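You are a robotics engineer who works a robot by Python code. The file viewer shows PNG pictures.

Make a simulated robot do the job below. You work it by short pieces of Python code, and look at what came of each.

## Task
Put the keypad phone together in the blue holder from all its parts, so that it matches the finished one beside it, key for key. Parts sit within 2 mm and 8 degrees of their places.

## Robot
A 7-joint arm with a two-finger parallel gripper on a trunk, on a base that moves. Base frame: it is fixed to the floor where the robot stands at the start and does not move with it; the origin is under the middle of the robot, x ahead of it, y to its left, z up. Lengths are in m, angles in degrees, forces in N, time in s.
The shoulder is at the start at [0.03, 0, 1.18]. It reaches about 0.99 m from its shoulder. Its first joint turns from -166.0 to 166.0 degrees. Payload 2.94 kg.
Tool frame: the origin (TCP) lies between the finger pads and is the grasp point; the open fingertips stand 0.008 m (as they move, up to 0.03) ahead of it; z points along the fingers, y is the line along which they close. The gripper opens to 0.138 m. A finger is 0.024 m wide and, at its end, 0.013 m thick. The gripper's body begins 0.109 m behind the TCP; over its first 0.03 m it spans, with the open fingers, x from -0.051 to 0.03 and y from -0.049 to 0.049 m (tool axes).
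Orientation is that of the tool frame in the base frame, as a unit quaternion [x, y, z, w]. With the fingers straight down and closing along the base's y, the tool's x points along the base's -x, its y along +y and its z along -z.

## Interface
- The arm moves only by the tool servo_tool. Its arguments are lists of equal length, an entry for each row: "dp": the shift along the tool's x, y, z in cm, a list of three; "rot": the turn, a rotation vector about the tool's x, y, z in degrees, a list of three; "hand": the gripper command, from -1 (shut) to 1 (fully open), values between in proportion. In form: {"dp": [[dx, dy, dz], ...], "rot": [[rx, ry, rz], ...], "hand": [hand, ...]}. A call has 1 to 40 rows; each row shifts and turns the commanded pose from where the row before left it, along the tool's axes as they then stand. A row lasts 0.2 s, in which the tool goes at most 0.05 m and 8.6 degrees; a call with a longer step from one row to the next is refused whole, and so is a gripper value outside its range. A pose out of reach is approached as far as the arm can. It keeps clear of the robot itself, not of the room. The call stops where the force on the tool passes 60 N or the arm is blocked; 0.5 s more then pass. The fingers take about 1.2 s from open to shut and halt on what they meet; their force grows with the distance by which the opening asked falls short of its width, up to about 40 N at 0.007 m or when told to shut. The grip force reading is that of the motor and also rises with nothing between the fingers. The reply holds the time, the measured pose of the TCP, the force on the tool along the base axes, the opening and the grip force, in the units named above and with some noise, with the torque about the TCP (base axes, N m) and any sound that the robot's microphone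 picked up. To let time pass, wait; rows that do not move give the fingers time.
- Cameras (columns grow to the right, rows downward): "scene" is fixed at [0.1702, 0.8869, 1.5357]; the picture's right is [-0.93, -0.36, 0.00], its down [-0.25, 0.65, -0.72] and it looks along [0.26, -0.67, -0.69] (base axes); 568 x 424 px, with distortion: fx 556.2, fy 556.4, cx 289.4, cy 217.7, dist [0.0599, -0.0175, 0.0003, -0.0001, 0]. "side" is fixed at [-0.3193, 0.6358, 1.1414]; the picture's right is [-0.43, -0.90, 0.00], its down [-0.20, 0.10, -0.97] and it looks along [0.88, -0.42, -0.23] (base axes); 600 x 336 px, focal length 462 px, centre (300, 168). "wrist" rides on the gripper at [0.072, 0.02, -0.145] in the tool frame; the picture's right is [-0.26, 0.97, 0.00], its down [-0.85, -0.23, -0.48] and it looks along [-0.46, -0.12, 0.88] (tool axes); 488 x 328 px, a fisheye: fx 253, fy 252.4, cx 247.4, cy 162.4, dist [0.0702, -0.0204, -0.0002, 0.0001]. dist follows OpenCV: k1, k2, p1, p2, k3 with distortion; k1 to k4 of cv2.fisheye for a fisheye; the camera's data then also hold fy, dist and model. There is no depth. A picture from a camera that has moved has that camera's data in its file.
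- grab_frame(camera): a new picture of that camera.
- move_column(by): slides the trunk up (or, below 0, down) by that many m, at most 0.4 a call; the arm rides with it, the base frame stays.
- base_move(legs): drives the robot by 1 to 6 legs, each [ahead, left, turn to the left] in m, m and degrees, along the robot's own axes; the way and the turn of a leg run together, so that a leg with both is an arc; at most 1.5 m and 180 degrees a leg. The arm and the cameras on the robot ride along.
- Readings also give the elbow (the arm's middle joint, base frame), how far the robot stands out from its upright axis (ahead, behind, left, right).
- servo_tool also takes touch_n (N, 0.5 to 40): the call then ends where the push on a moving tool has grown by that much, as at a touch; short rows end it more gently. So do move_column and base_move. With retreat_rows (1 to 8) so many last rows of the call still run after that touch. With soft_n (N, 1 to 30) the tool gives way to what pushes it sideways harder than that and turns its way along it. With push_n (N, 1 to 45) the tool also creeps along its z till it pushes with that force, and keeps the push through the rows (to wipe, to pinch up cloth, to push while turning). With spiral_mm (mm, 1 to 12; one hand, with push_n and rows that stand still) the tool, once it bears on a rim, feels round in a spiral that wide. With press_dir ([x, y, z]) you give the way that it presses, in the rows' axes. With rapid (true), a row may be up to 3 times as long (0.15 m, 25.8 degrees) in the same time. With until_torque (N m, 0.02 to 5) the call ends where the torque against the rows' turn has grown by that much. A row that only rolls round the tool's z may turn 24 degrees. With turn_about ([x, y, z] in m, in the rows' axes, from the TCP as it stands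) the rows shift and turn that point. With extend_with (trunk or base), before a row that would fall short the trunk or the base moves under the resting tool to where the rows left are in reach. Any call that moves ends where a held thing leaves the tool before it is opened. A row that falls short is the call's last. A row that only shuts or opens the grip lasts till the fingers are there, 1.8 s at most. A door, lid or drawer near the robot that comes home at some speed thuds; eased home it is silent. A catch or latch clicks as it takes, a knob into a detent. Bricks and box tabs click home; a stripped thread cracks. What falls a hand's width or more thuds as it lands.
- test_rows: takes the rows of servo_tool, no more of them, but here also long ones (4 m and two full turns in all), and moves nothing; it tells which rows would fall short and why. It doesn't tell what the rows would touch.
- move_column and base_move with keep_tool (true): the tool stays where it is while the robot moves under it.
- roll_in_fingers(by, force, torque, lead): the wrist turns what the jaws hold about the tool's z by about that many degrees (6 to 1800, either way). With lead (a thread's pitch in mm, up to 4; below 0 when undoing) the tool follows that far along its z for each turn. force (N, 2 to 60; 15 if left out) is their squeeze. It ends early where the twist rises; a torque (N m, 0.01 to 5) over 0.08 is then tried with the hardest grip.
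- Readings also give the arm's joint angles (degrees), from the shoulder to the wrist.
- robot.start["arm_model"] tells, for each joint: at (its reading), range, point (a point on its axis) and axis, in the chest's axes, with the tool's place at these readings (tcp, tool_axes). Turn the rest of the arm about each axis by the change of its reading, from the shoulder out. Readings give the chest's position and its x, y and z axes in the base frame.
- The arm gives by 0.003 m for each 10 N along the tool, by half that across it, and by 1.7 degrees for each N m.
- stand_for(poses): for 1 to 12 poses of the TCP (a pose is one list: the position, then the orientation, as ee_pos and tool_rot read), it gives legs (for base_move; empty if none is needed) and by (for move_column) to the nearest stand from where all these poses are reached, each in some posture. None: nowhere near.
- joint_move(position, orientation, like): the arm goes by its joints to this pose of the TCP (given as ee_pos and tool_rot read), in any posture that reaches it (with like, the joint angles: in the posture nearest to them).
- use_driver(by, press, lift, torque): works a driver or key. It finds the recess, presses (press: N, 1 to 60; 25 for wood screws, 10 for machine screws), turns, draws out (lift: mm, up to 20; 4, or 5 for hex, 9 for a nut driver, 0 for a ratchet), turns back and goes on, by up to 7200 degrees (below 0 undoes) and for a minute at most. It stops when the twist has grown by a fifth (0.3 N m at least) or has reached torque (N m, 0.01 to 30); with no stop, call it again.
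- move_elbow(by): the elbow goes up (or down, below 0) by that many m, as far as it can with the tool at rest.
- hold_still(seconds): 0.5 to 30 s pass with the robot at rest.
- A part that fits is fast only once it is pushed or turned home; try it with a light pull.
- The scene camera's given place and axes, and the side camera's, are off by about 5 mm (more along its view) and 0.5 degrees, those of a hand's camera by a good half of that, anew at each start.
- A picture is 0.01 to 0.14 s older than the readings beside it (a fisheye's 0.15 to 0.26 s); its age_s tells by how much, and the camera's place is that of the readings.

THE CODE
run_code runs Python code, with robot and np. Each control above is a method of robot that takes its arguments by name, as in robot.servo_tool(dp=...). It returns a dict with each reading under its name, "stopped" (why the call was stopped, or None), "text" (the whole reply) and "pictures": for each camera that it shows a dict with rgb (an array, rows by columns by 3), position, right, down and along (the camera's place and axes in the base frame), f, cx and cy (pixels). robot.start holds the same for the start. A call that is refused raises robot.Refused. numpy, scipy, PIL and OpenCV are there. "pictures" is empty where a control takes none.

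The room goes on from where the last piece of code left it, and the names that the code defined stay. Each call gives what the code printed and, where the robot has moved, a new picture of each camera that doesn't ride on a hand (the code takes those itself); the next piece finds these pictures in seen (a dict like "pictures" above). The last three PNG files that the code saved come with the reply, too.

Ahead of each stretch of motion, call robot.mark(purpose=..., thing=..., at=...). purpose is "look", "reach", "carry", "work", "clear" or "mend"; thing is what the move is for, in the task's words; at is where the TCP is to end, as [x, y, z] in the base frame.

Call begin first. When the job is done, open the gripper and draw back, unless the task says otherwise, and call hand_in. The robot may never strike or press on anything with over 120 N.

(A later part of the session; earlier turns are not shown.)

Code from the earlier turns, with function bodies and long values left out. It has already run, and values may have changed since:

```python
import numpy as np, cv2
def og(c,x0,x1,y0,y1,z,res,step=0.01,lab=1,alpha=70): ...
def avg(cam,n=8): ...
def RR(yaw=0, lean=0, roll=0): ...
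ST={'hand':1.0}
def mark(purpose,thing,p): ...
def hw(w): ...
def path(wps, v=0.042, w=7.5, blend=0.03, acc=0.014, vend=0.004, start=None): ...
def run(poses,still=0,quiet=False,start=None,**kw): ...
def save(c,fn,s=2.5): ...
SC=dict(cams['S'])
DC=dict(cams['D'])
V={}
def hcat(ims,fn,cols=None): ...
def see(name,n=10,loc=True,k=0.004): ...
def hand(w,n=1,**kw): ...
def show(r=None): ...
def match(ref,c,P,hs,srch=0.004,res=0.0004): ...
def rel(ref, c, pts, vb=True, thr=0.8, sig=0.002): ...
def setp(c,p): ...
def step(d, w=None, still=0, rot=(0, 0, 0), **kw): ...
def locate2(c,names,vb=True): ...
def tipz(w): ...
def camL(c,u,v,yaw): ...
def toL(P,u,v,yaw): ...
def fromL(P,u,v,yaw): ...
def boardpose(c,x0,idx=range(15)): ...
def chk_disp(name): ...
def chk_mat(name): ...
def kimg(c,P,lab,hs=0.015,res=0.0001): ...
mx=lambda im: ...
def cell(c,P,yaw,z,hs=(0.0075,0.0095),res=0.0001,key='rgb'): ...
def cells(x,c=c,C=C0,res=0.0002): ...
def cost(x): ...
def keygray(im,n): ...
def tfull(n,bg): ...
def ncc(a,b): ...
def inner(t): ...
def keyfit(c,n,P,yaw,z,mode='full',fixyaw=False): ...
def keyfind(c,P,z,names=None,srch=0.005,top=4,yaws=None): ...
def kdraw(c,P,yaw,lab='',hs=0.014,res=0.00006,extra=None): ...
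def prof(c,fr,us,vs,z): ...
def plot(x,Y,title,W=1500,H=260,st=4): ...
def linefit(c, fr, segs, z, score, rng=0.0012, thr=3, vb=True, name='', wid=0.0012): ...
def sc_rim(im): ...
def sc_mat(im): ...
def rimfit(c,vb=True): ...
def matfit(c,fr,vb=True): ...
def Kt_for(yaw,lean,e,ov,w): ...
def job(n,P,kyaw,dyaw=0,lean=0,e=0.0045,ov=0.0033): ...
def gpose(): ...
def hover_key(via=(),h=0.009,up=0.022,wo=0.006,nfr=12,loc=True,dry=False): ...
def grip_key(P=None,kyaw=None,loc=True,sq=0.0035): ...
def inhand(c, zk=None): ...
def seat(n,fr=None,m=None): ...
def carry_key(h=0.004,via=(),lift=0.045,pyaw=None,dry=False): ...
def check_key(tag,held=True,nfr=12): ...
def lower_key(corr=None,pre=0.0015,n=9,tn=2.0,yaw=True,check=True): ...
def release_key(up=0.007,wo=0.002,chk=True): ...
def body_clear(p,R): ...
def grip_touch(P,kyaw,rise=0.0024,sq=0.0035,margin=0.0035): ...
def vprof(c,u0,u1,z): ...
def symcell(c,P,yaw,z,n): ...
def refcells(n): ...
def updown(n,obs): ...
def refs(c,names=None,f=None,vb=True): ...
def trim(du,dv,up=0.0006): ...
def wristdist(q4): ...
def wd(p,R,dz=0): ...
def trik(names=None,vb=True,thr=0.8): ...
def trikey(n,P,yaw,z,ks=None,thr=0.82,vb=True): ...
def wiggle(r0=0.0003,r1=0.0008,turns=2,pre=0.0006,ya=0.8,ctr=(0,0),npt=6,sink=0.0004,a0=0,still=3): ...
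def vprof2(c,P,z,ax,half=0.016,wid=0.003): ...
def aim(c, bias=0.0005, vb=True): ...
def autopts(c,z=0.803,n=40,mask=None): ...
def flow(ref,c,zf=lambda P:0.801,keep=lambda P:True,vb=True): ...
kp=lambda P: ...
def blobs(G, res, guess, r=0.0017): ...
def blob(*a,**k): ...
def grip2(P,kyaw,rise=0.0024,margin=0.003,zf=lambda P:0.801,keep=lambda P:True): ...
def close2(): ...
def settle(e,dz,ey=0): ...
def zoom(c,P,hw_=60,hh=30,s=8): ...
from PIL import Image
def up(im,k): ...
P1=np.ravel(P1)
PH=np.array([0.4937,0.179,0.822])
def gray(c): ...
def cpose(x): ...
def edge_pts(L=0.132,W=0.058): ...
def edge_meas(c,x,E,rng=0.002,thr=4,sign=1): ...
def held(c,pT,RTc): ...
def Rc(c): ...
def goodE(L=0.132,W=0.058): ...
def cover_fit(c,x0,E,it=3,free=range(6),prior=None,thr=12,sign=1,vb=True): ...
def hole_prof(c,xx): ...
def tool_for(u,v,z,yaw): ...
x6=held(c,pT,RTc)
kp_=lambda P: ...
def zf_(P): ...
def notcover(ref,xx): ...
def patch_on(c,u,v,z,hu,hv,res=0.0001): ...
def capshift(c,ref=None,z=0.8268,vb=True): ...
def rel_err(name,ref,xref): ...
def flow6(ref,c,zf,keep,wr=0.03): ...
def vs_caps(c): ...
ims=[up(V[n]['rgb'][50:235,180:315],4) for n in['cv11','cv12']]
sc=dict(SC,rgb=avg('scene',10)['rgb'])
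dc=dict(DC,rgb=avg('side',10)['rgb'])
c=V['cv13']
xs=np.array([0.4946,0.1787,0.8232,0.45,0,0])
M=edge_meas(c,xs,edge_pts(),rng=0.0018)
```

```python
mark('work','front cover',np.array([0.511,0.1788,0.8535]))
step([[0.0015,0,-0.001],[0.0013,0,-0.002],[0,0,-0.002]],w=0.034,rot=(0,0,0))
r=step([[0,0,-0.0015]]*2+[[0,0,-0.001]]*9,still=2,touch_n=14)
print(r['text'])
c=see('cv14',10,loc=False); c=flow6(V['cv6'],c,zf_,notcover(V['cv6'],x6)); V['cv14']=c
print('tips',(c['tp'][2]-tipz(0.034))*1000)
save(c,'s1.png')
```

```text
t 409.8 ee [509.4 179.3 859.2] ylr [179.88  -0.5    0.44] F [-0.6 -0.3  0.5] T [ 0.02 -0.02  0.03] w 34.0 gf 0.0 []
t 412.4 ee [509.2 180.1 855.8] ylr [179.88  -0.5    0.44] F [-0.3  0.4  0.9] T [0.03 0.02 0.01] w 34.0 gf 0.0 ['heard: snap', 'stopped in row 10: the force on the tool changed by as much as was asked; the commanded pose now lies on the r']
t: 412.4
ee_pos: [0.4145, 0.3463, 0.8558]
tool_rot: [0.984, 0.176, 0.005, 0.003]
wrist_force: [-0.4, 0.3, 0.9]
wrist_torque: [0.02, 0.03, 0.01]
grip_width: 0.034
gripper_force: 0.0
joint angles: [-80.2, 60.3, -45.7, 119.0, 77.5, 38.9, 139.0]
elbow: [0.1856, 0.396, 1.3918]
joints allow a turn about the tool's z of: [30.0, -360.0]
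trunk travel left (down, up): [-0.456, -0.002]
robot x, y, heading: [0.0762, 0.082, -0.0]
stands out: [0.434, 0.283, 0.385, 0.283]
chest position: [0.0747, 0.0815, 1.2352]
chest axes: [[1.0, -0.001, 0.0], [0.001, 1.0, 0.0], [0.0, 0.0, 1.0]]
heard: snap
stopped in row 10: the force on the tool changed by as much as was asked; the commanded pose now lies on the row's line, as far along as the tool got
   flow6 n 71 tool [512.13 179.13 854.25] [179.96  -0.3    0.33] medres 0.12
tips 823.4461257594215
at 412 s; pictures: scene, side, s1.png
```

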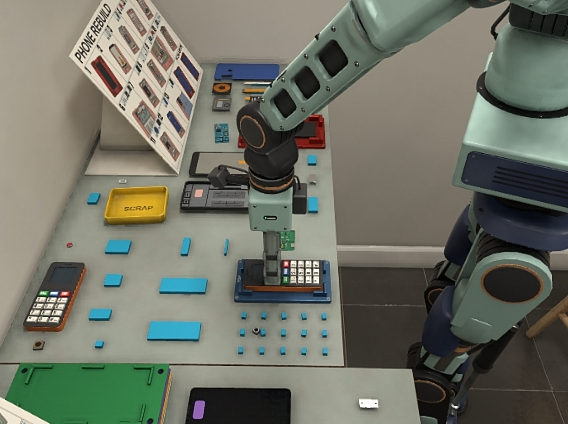

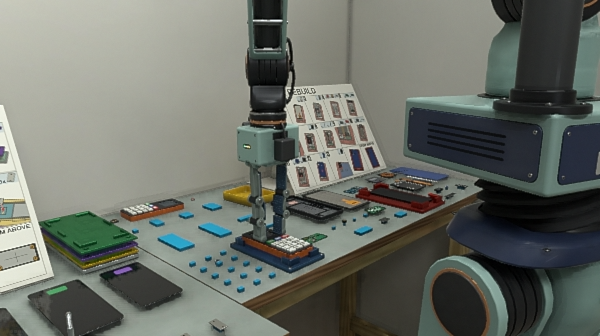

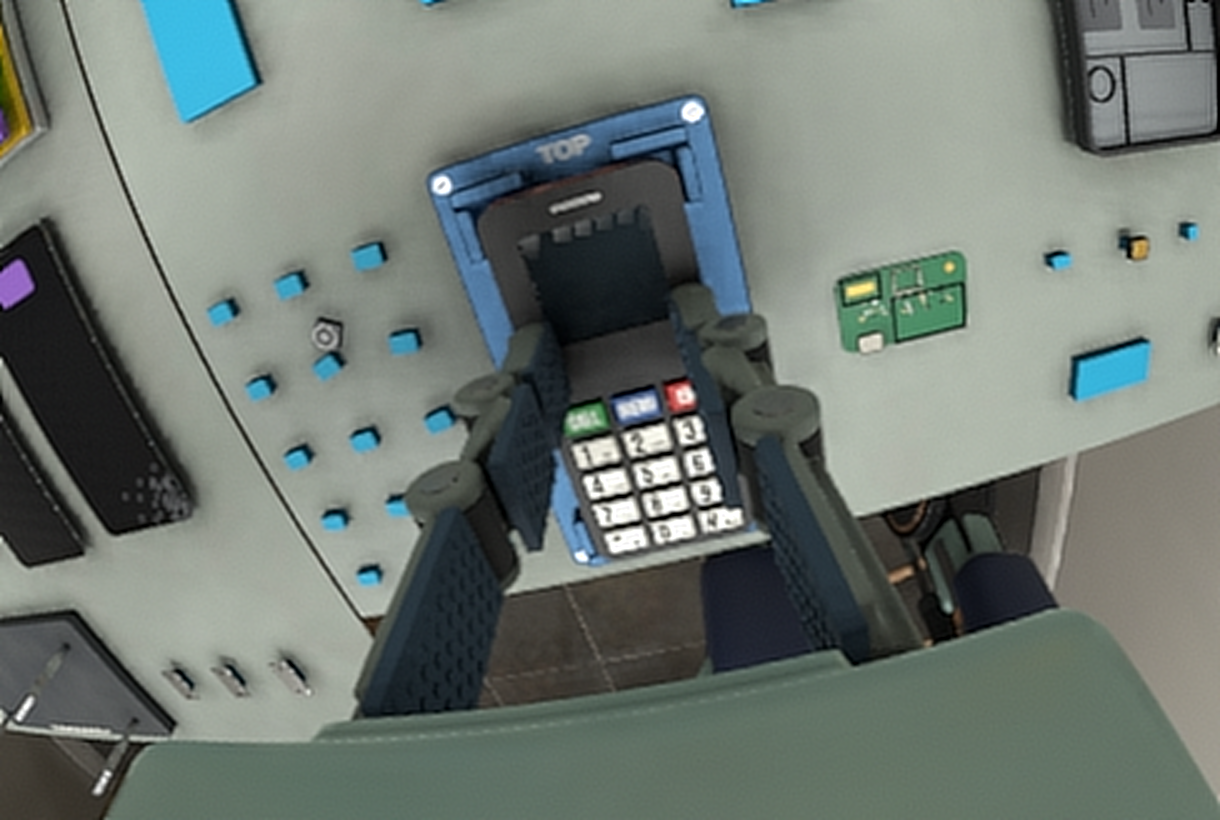

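```python
mark('work','front cover',np.array([0.509,0.1788,0.853]))
step([[0,0,0.002]])
step([[-0.001,-0.0002,0.0005],[-0.001,0,0]],w=0.064)
step([[0,0,-0.002],[0,0,-0.002],[0,0,-0.0014]],still=3,touch_n=3)
c=see('cv15',14,loc=False); c=flow6(V['cv6'],c,zf_,notcover(V['cv6'],x6)); V['cv15']=c
print('tips when shut',(c['tp'][2]-tipz(0.058))*1000)
o=capshift(c)
M=edge_meas(c,xs,edge_pts(),rng=0.0018)
for l in 'LRN':
    m=[q for q in M if q[0]==l]
    print(l,[(int(round((q[1][0] if l in'LR' else q[1][1])*1000)),float(round(q[3]*1000,2)),int(q[4])) for q in m][::2])
hcat([og(V['cv13'],0.42,0.57,0.14,0.22,0.8232,0.00013),og(c,0.42,0.57,0.14,0.22,0.8232,0.00013)],'s2.png')
sc=dict(SC,rgb=avg('scene',10)['rgb']); dc=dict(DC,rgb=avg('side',10)['rgb']); sc15,dc15=sc,dc
hcat([zoom(sc,PH,55,28,10),zoom(dc,PH,55,28,10)],'s3.png',cols=1)
```

```text
t 412.9 ee [509.7 179.6 858.1] ylr [179.88  -0.64   0.35] F [ 0.3 -0.4  0.2] T [-0.01 -0.02 -0.01] w 34.0 gf 0.0 []
t 413.5 ee [508.3 179.4 860.3] ylr [179.88  -0.5    0.44] F [-0.1 -0.1 -0.7] T [ 0.03 -0.02  0.01] w 64.6 gf 0.0 []
t 414.9 ee [506.6 179.3 853. ] ylr [179.88  -0.64   0.35] F [-0.  -0.1 -0.4] T [0.02 0.02 0.  ] w 63.7 gf 0.0 []
   flow6 n 70 tool [509.75 178.35 851.96] [179.95  -0.33   0.33] medres 0.13
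tips when shut 822.1372328141643
[[ 1.    0.2   0.97  0.9   0.    0.94  1.   -0.2   0.99]
 [ 1.2   0.1   0.98  0.7  -0.2   0.98  0.7   0.    0.98]
 [ 1.    0.    0.97  1.2   0.    0.96  0.8  -0.2   0.99]
 [ 0.9   0.1   0.97  1.   -0.1   0.98  0.9  -0.2   0.96]
 [ 1.1   0.1   0.94  1.1   0.    0.95  0.9   0.3   0.92]]
L [(-56, 1.25, 52), (-52, 1.24, 49), (-48, 1.21, 43), (-44, 1.62, 5), (-36, 0.09, 25), (-32, 0.07, 31), (-28, -0.01, 35), (-24, 0.06, 40), (-20, -0.05, 39), (-16, 0.03, 39), (-12, -0.01, 42), (-8, 0.11, 38), (-4, -0.03, 35), (0, 0.09, 39), (4, -0.02, 41), (8, -0.02, 41), (12, -0.02, 44), (16, -0.05, 45), (20, -0.05, 46), (24, -0.08, 46), (28, 0.01, 42), (32, -0.07, 42), (36, 0.02, 35), (40, 0.1, 31), (44, 0.09, 31), (48, -0.01, 37), (52, 0.57, 25), (56, 0.92, 46)]
R [(-56, 1.09, 48), (-52, 1.07, 47), (-48, 1.22, 44), (-44, 1.55, 6), (-34, -0.44, 12), (-30, -0.41, 18), (-26, -0.62, 22), (-22, -0.27, 18), (-18, -0.41, 22), (-14, -0.5, 23), (-10, -0.41, 20), (-6, -0.57, 20), (-2, -0.5, 22), (2, -0.49, 34), (6, -0.55, 38), (10, -0.48, 27), (14, -0.12, 14), (18, 1.05, 4), (34, 1.24, 9), (38, 1.58, 8), (44, -0.62, 11), (48, -0.53, 36), (52, 1.38, 25), (56, 1.17, 72)]
N [(-20, 0.03, 35), (-16, 0.14, 35), (-12, -0.79, 35), (-8, -0.54, 34), (-4, -1.03, 34), (0, -0.41, 31), (4, -0.66, 32), (8, -0.65, 39), (12, -0.5, 33), (16, -0.15, 30), (20, 0.06, 28)]
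at 415 s; pictures: scene, side, s2.png, s3.png
```

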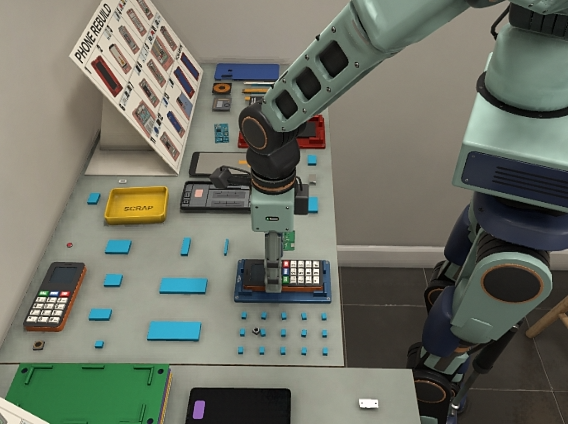

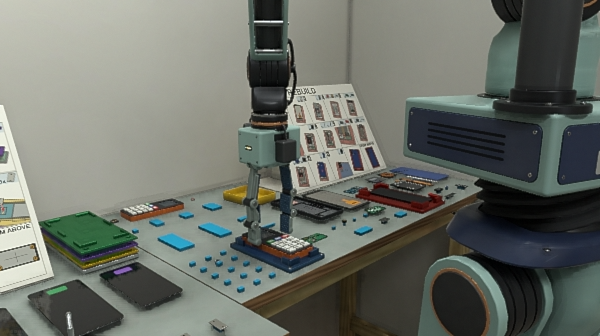

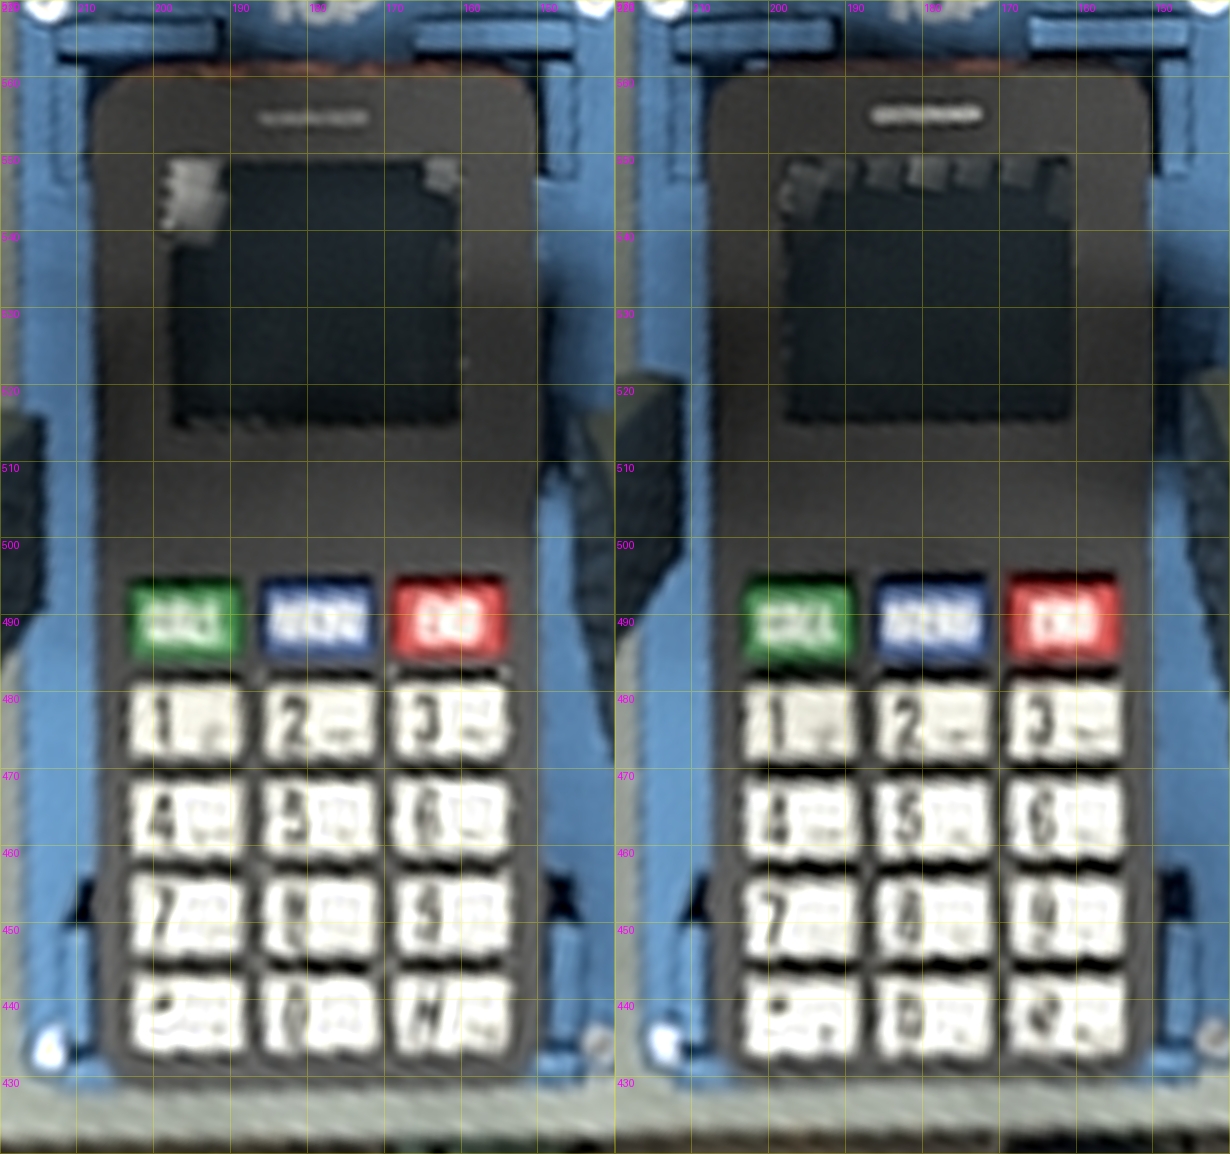

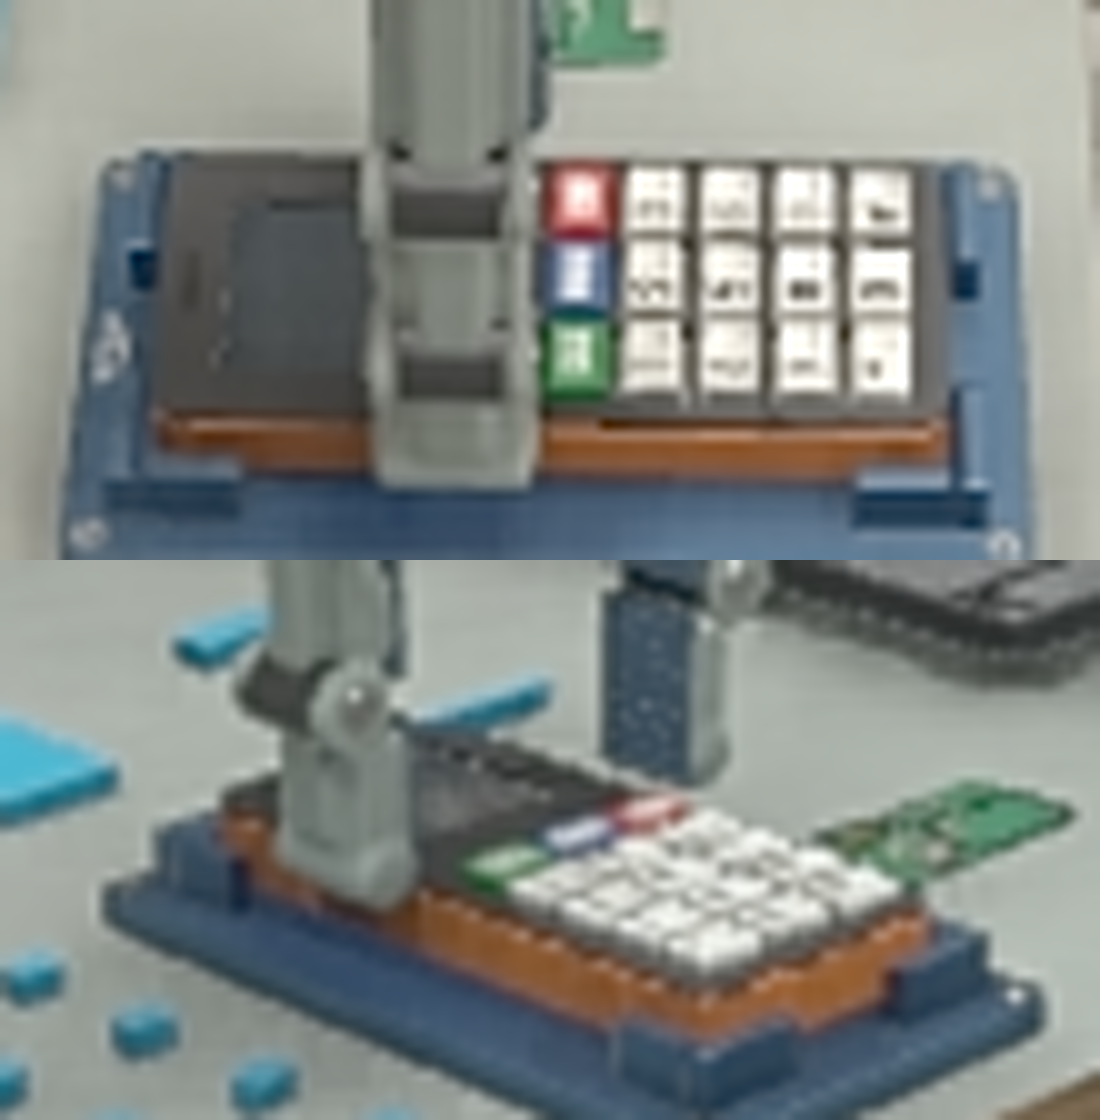

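```python
step([[0,0.0004,-0.001],[0,0,-0.0009]],still=1)
hand(0.056,n=3)
c=see('cv16',10,loc=False); c=flow6(V['cv6'],c,zf_,notcover(V['cv6'],x6)); V['cv16']=c
print('tips',(c['tp'][2]-tipz(0.058))*1000)
sc16=dict(SC,rgb=avg('scene',10)['rgb']); dc16=dict(DC,rgb=avg('side',10)['rgb'])
if ST['r']['gripper_force']>4:
    r=step([[0,0,0.0007]]*4,still=4,touch_n=3); print(r['stopped'])
    c=see('cv17',10,loc=False); c=flow6(V['cv6'],c,zf_,notcover(V['cv6'],x6)); V['cv17']=c
    o=capshift(c)
    sc17=dict(SC,rgb=avg('scene',10)['rgb']); dc17=dict(DC,rgb=avg('side',10)['rgb'])
    hcat([zoom(k,PH,48,24,8) for k in(sc16,sc17,dc16,dc17)],'s3.png',cols=2)
    Image.fromarray(np.hstack([up(V[n]['rgb'][50:235,180:315],4) for n in['cv16','cv17']])).save('s1.png')
```

```text
t 415.6 ee [507.5 179.7 852.3] ylr [179.88  -0.64   0.35] F [ 0.4 -0.1 -1.3] T [-0.03 -0.01  0.01] w 63.7 gf 0.0 []
t 416.6 ee [507.4 179.9 852.3] ylr [179.99  -0.64   0.35] F [-0.5  0.7  0.2] T [ 0.04  0.04 -0.01] w 57.8 gf 6.2 []
   flow6 n 69 tool [509.69 179.09 850.55] [179.99  -0.24   0.28] medres 0.13
tips 820.7224485095707
t 418.4 ee [507.8 180.8 853.2] ylr [179.88  -0.64   0.35] F [ 0.2  0.1 -1. ] T [ 0.02 -0.02  0.01] w 57.8 gf 6.3 []
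None
   flow6 n 70 tool [509.66 179.31 852.45] [179.96  -0.49   0.39] medres 0.13
[[ 0.2   0.6   0.95  0.1   0.2   0.96  0.    0.    0.98]
 [ 0.3   0.7   0.98 -0.3   0.1   0.98 -0.5   0.1   0.97]
 [ 0.2   0.4   0.98 -0.3   0.3   0.95 -0.2  -0.1   0.98]
 [ 0.    0.4   0.98 -0.3   0.2   0.97  0.1  -0.2   0.98]
 [-0.2   0.7   0.94  0.    0.2   0.96 -0.3   0.3   0.98]]
at 418 s; pictures: scene, side, s3.png, s1.png
```

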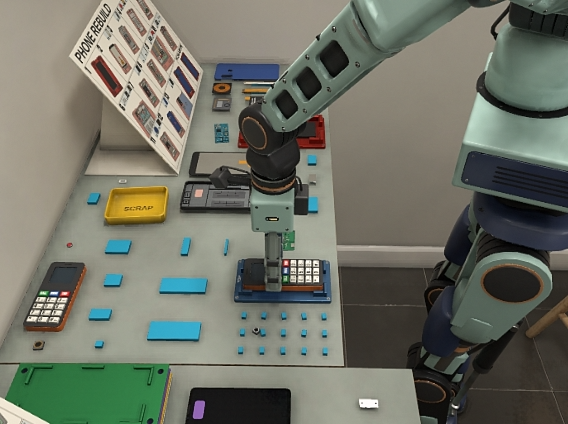

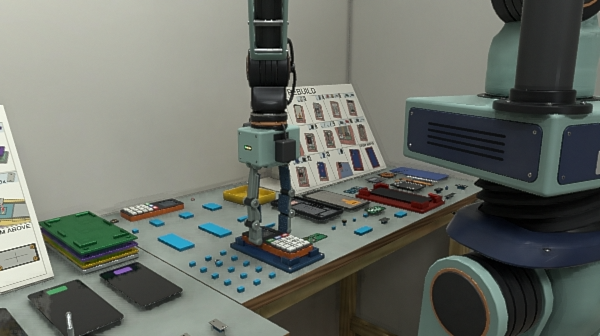

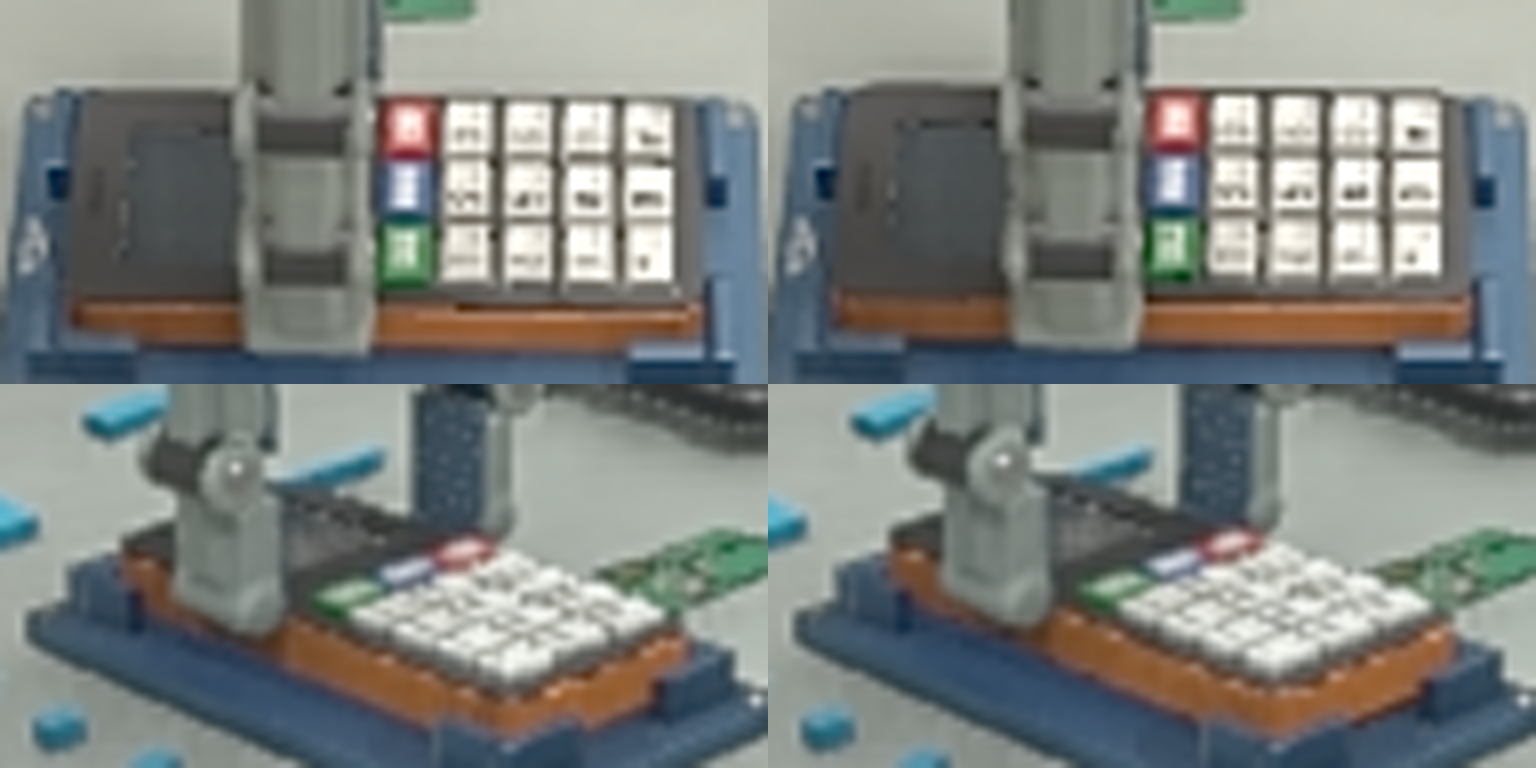

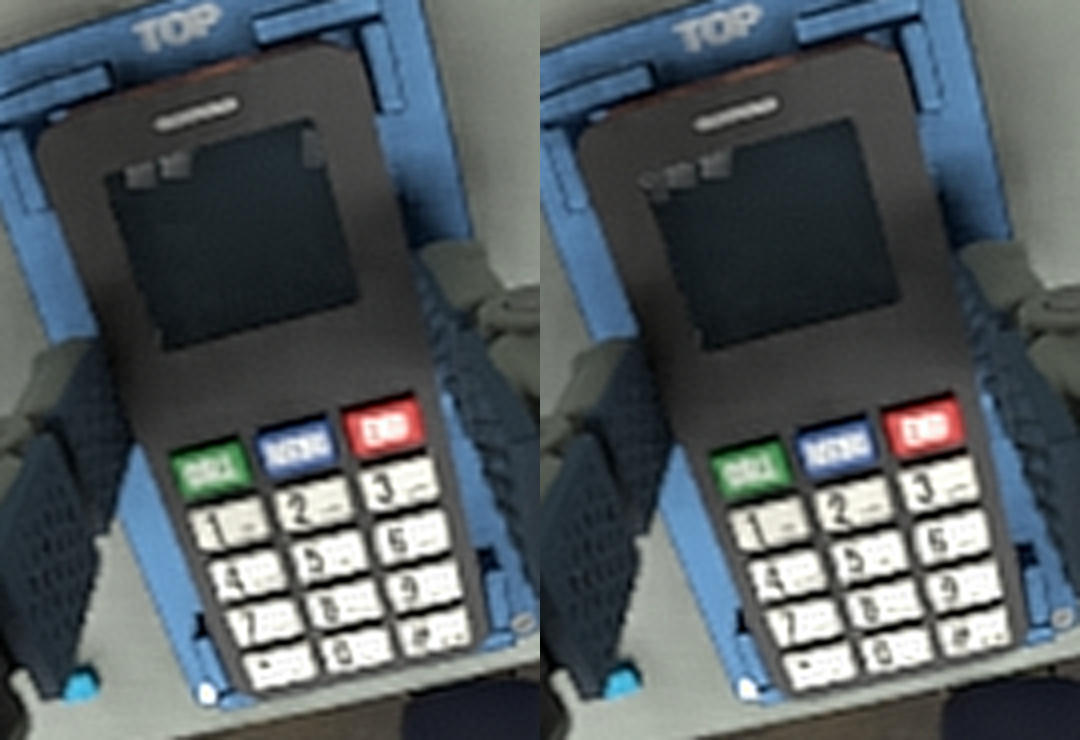

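```python
r=step([[0,-0.0002,-0.0008],[0,0,-0.0008],[0,0,-0.0007],[0,0,-0.0006],[0,0,-0.0005],[0,0,-0.0005]],still=2,touch_n=2.5); print(r['stopped'])
c=see('cv18',8,loc=False); c=flow6(V['cv6'],c,zf_,notcover(V['cv6'],x6)); V['cv18']=c
o=capshift(c)
if c['tp'][2]<0.8512:
    pe=np.array([0.495,0.179,0.96])
    mark('clear','front cover',pe)
    hand(0.072,n=1)
    p1=ST['p'].copy()
    ps=path([(p1+[0,0,0.025],ST['R'],hw(0.08)),(pe,RR(-180,0,0),1.0)],blend=0.015); run(ps,still=4)
    c=see('fin',14); save(c,'s1.png')
    sc=dict(SC,rgb=avg('scene',12)['rgb']); dc=dict(DC,rgb=avg('side',12)['rgb'])
    hcat([zoom(sc,PH,48,30,8),zoom(sc,P1,48,42,8),zoom(dc,PH,48,24,8),zoom(dc,P1,48,24,8)],'s3.png',cols=2)
```

```text
t 420.0 ee [508.1 180.7 852.4] ylr [179.88  -0.64   0.35] F [-0.7  0.6 -0.8] T [0.04 0.01 0.02] w 57.8 gf 5.7 ['stopped in row 6: the force on the tool changed by as much as was asked; the commanded pose now lies on the ro']
stopped in row 6: the force on the tool changed by as much as was asked; the commanded pose now lies on the row's line, as far along as the tool got
   flow6 n 69 tool [510.01 179.18 851.15] [179.97  -0.37   0.31] medres 0.14
[[ 1.1   0.3   0.95  1.    0.    0.96  1.   -0.1   0.98]
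 [ 1.3   0.3   0.99  0.7  -0.2   0.98  0.6   0.    0.97]
 [ 1.2   0.1   0.98  0.8   0.1   0.95  1.   -0.2   0.98]
 [ 1.1   0.1   0.98  1.1   0.    0.97  1.3  -0.3   0.98]
 [ 0.9   0.3   0.95  1.6   0.    0.96  0.9   0.3   0.97]]
t 420.6 ee [508.5 180.1 854.7] ylr [179.88  -0.64   0.35] F [-0.1 -0.3 -0.4] T [ 0.01 -0.03 -0.03] w 71.7 gf 0.1 []
t 422.7 ee [493.8 179.9 958.6] ylr [1.7999e+02 1.5000e-01 2.1000e-01] F [ 0.  -0.1  0.4] T [ 0.02 -0.02  0.01] w 138.2 gf 0.0 []
locate n 12 tool [495.46 177.81 958.14] -ee [ 1.65 -2.14 -0.46] ylr [1.7989e+02 2.7000e-01 1.7000e-01] medres 0.04
at 423 s; pictures: scene, side, s1.png, s3.png
```

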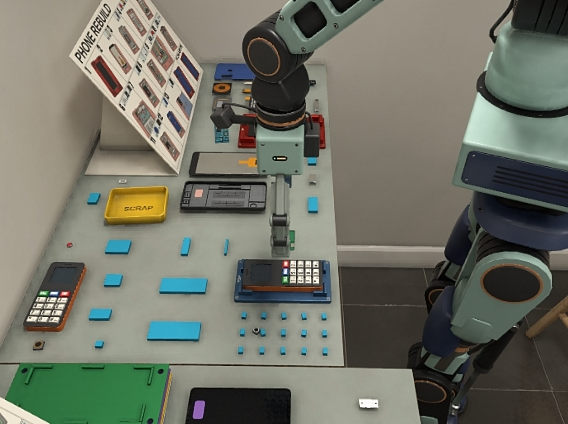

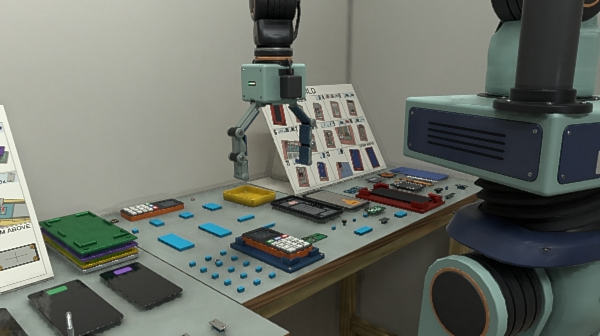

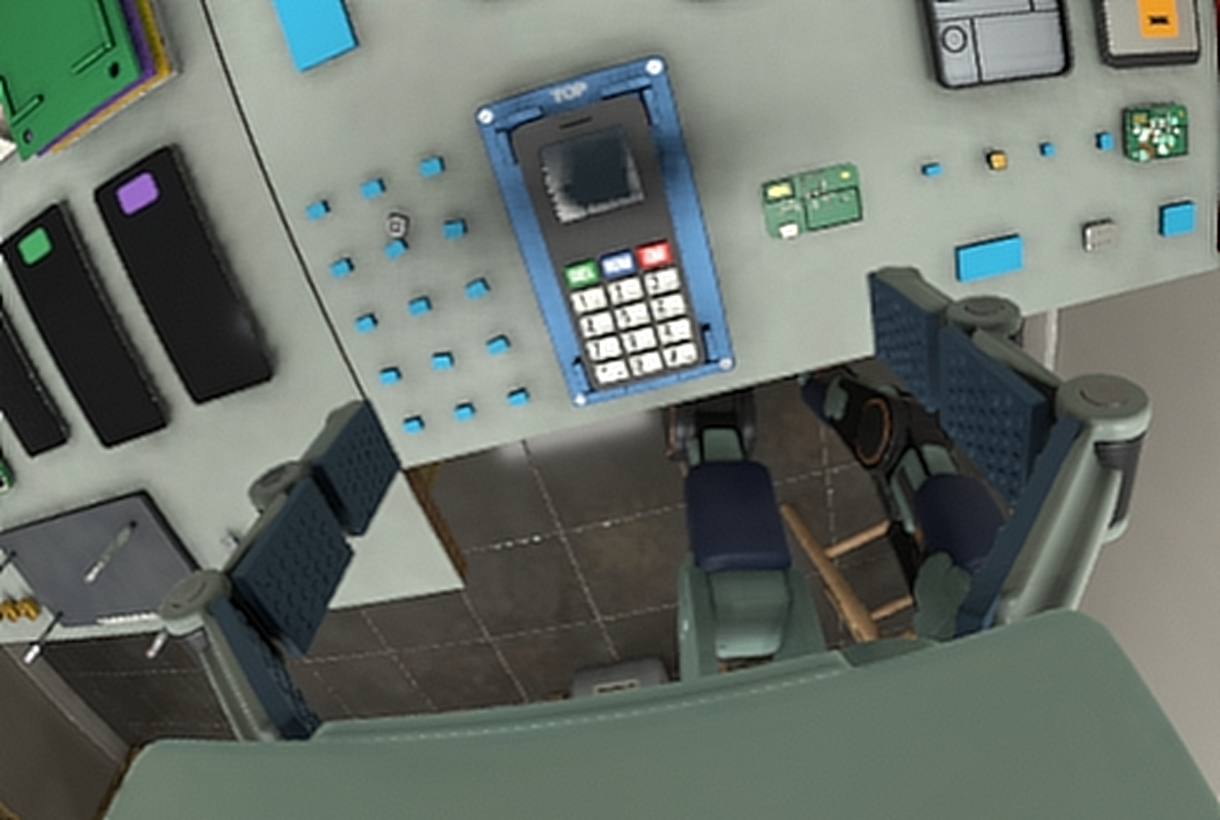

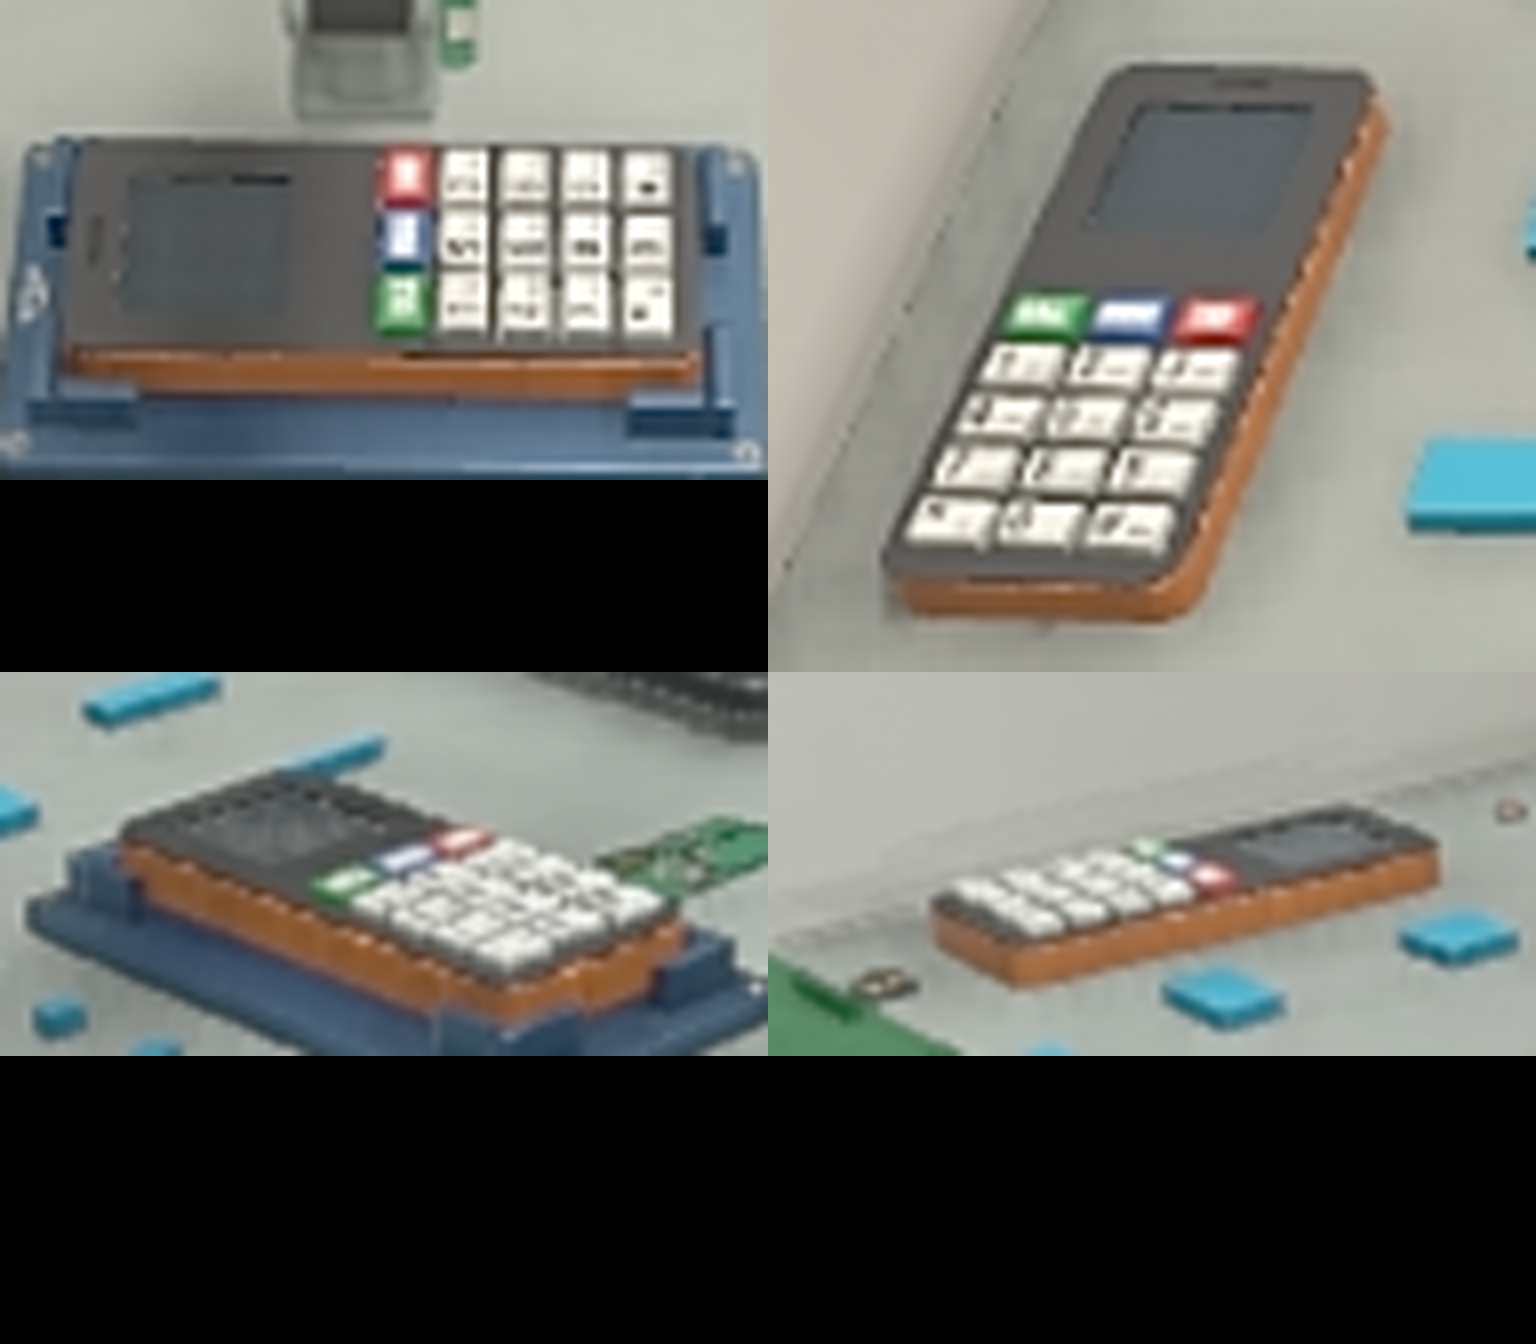

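```python
s0=robot.start['pictures']['scene']['rgb']
Image.fromarray(np.hstack([up(np.asarray(s0)[50:424,0:420],2),up(sc['rgb'][50:424,0:420],2)])).save('s1.png')
# shell's place now against before the pull (scene camera, left end of the phone)
def shift(a,b,box):
    x0,y0,x1,y1=box; A=up(a[y0:y1,x0:x1],10).astype(np.float32); B=up(b[y0-2:y1+2,x0-2:x1+2],10).astype(np.float32)
    m=cv2.matchTemplate(B,A,cv2.TM_CCOEFF_NORMED); i,j=np.unravel_index(m.argmax(),m.shape); return (j-20)/10,(i-20)/10,round(float(m.max()),3)
print('keys, px now vs before pull',shift(sc15['rgb'],sc['rgb'],(283,260,321,287)),' lifted',shift(sc15['rgb'],sc17['rgb'],(283,260,321,287)))
print('window end',shift(sc15['rgb'],sc['rgb'],(246,260,263,288)),' lifted',shift(sc15['rgb'],sc17['rgb'],(246,260,263,288)))
hcat([og(V['cv18'],0.42,0.57,0.14,0.22,0.8268,0.00016),og(V['fin'],0.42,0.57,0.14,0.22,0.8268,0.00016)],'s2.png')
```

```text
keys, px now vs before pull (np.float64(-0.2), np.float64(0.1), 0.964)  lifted (np.float64(0.0), np.float64(-0.8), 0.973)
window end (np.float64(0.1), np.float64(0.0), 0.777)  lifted (np.float64(-0.3), np.float64(-0.5), 0.841)
at 423 s; pictures: s1.png, s2.png
```

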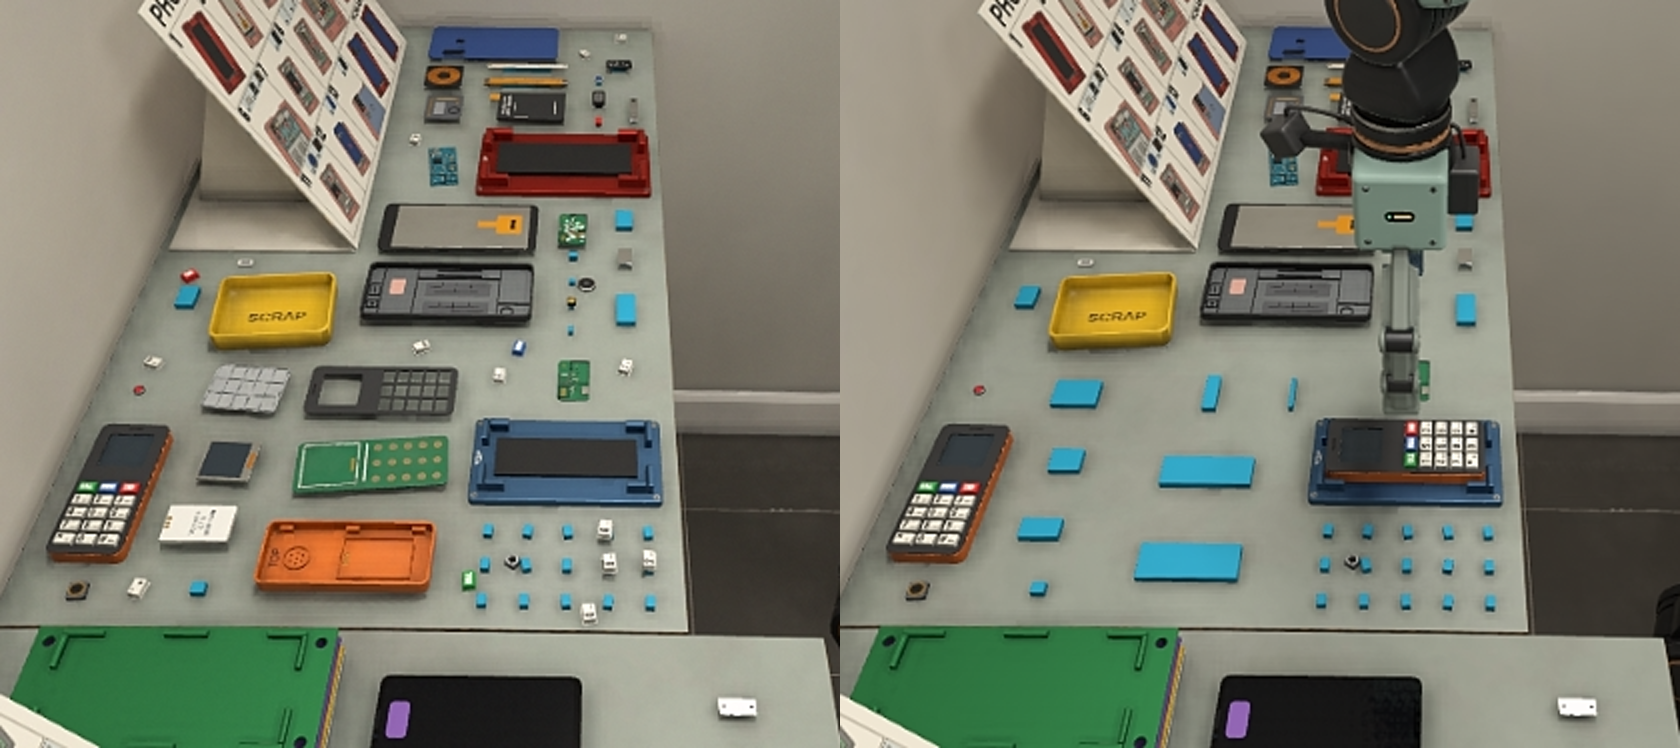

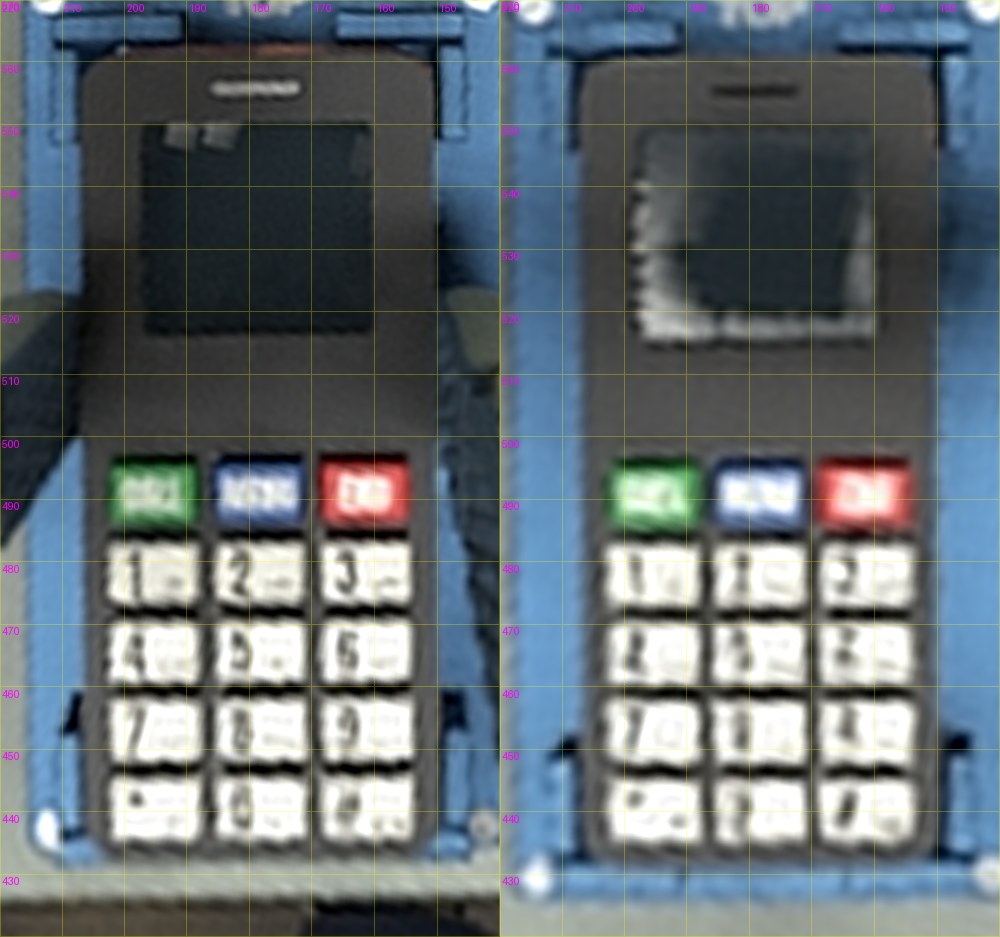

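Request:
hand_in()

```text
Handed in.
```

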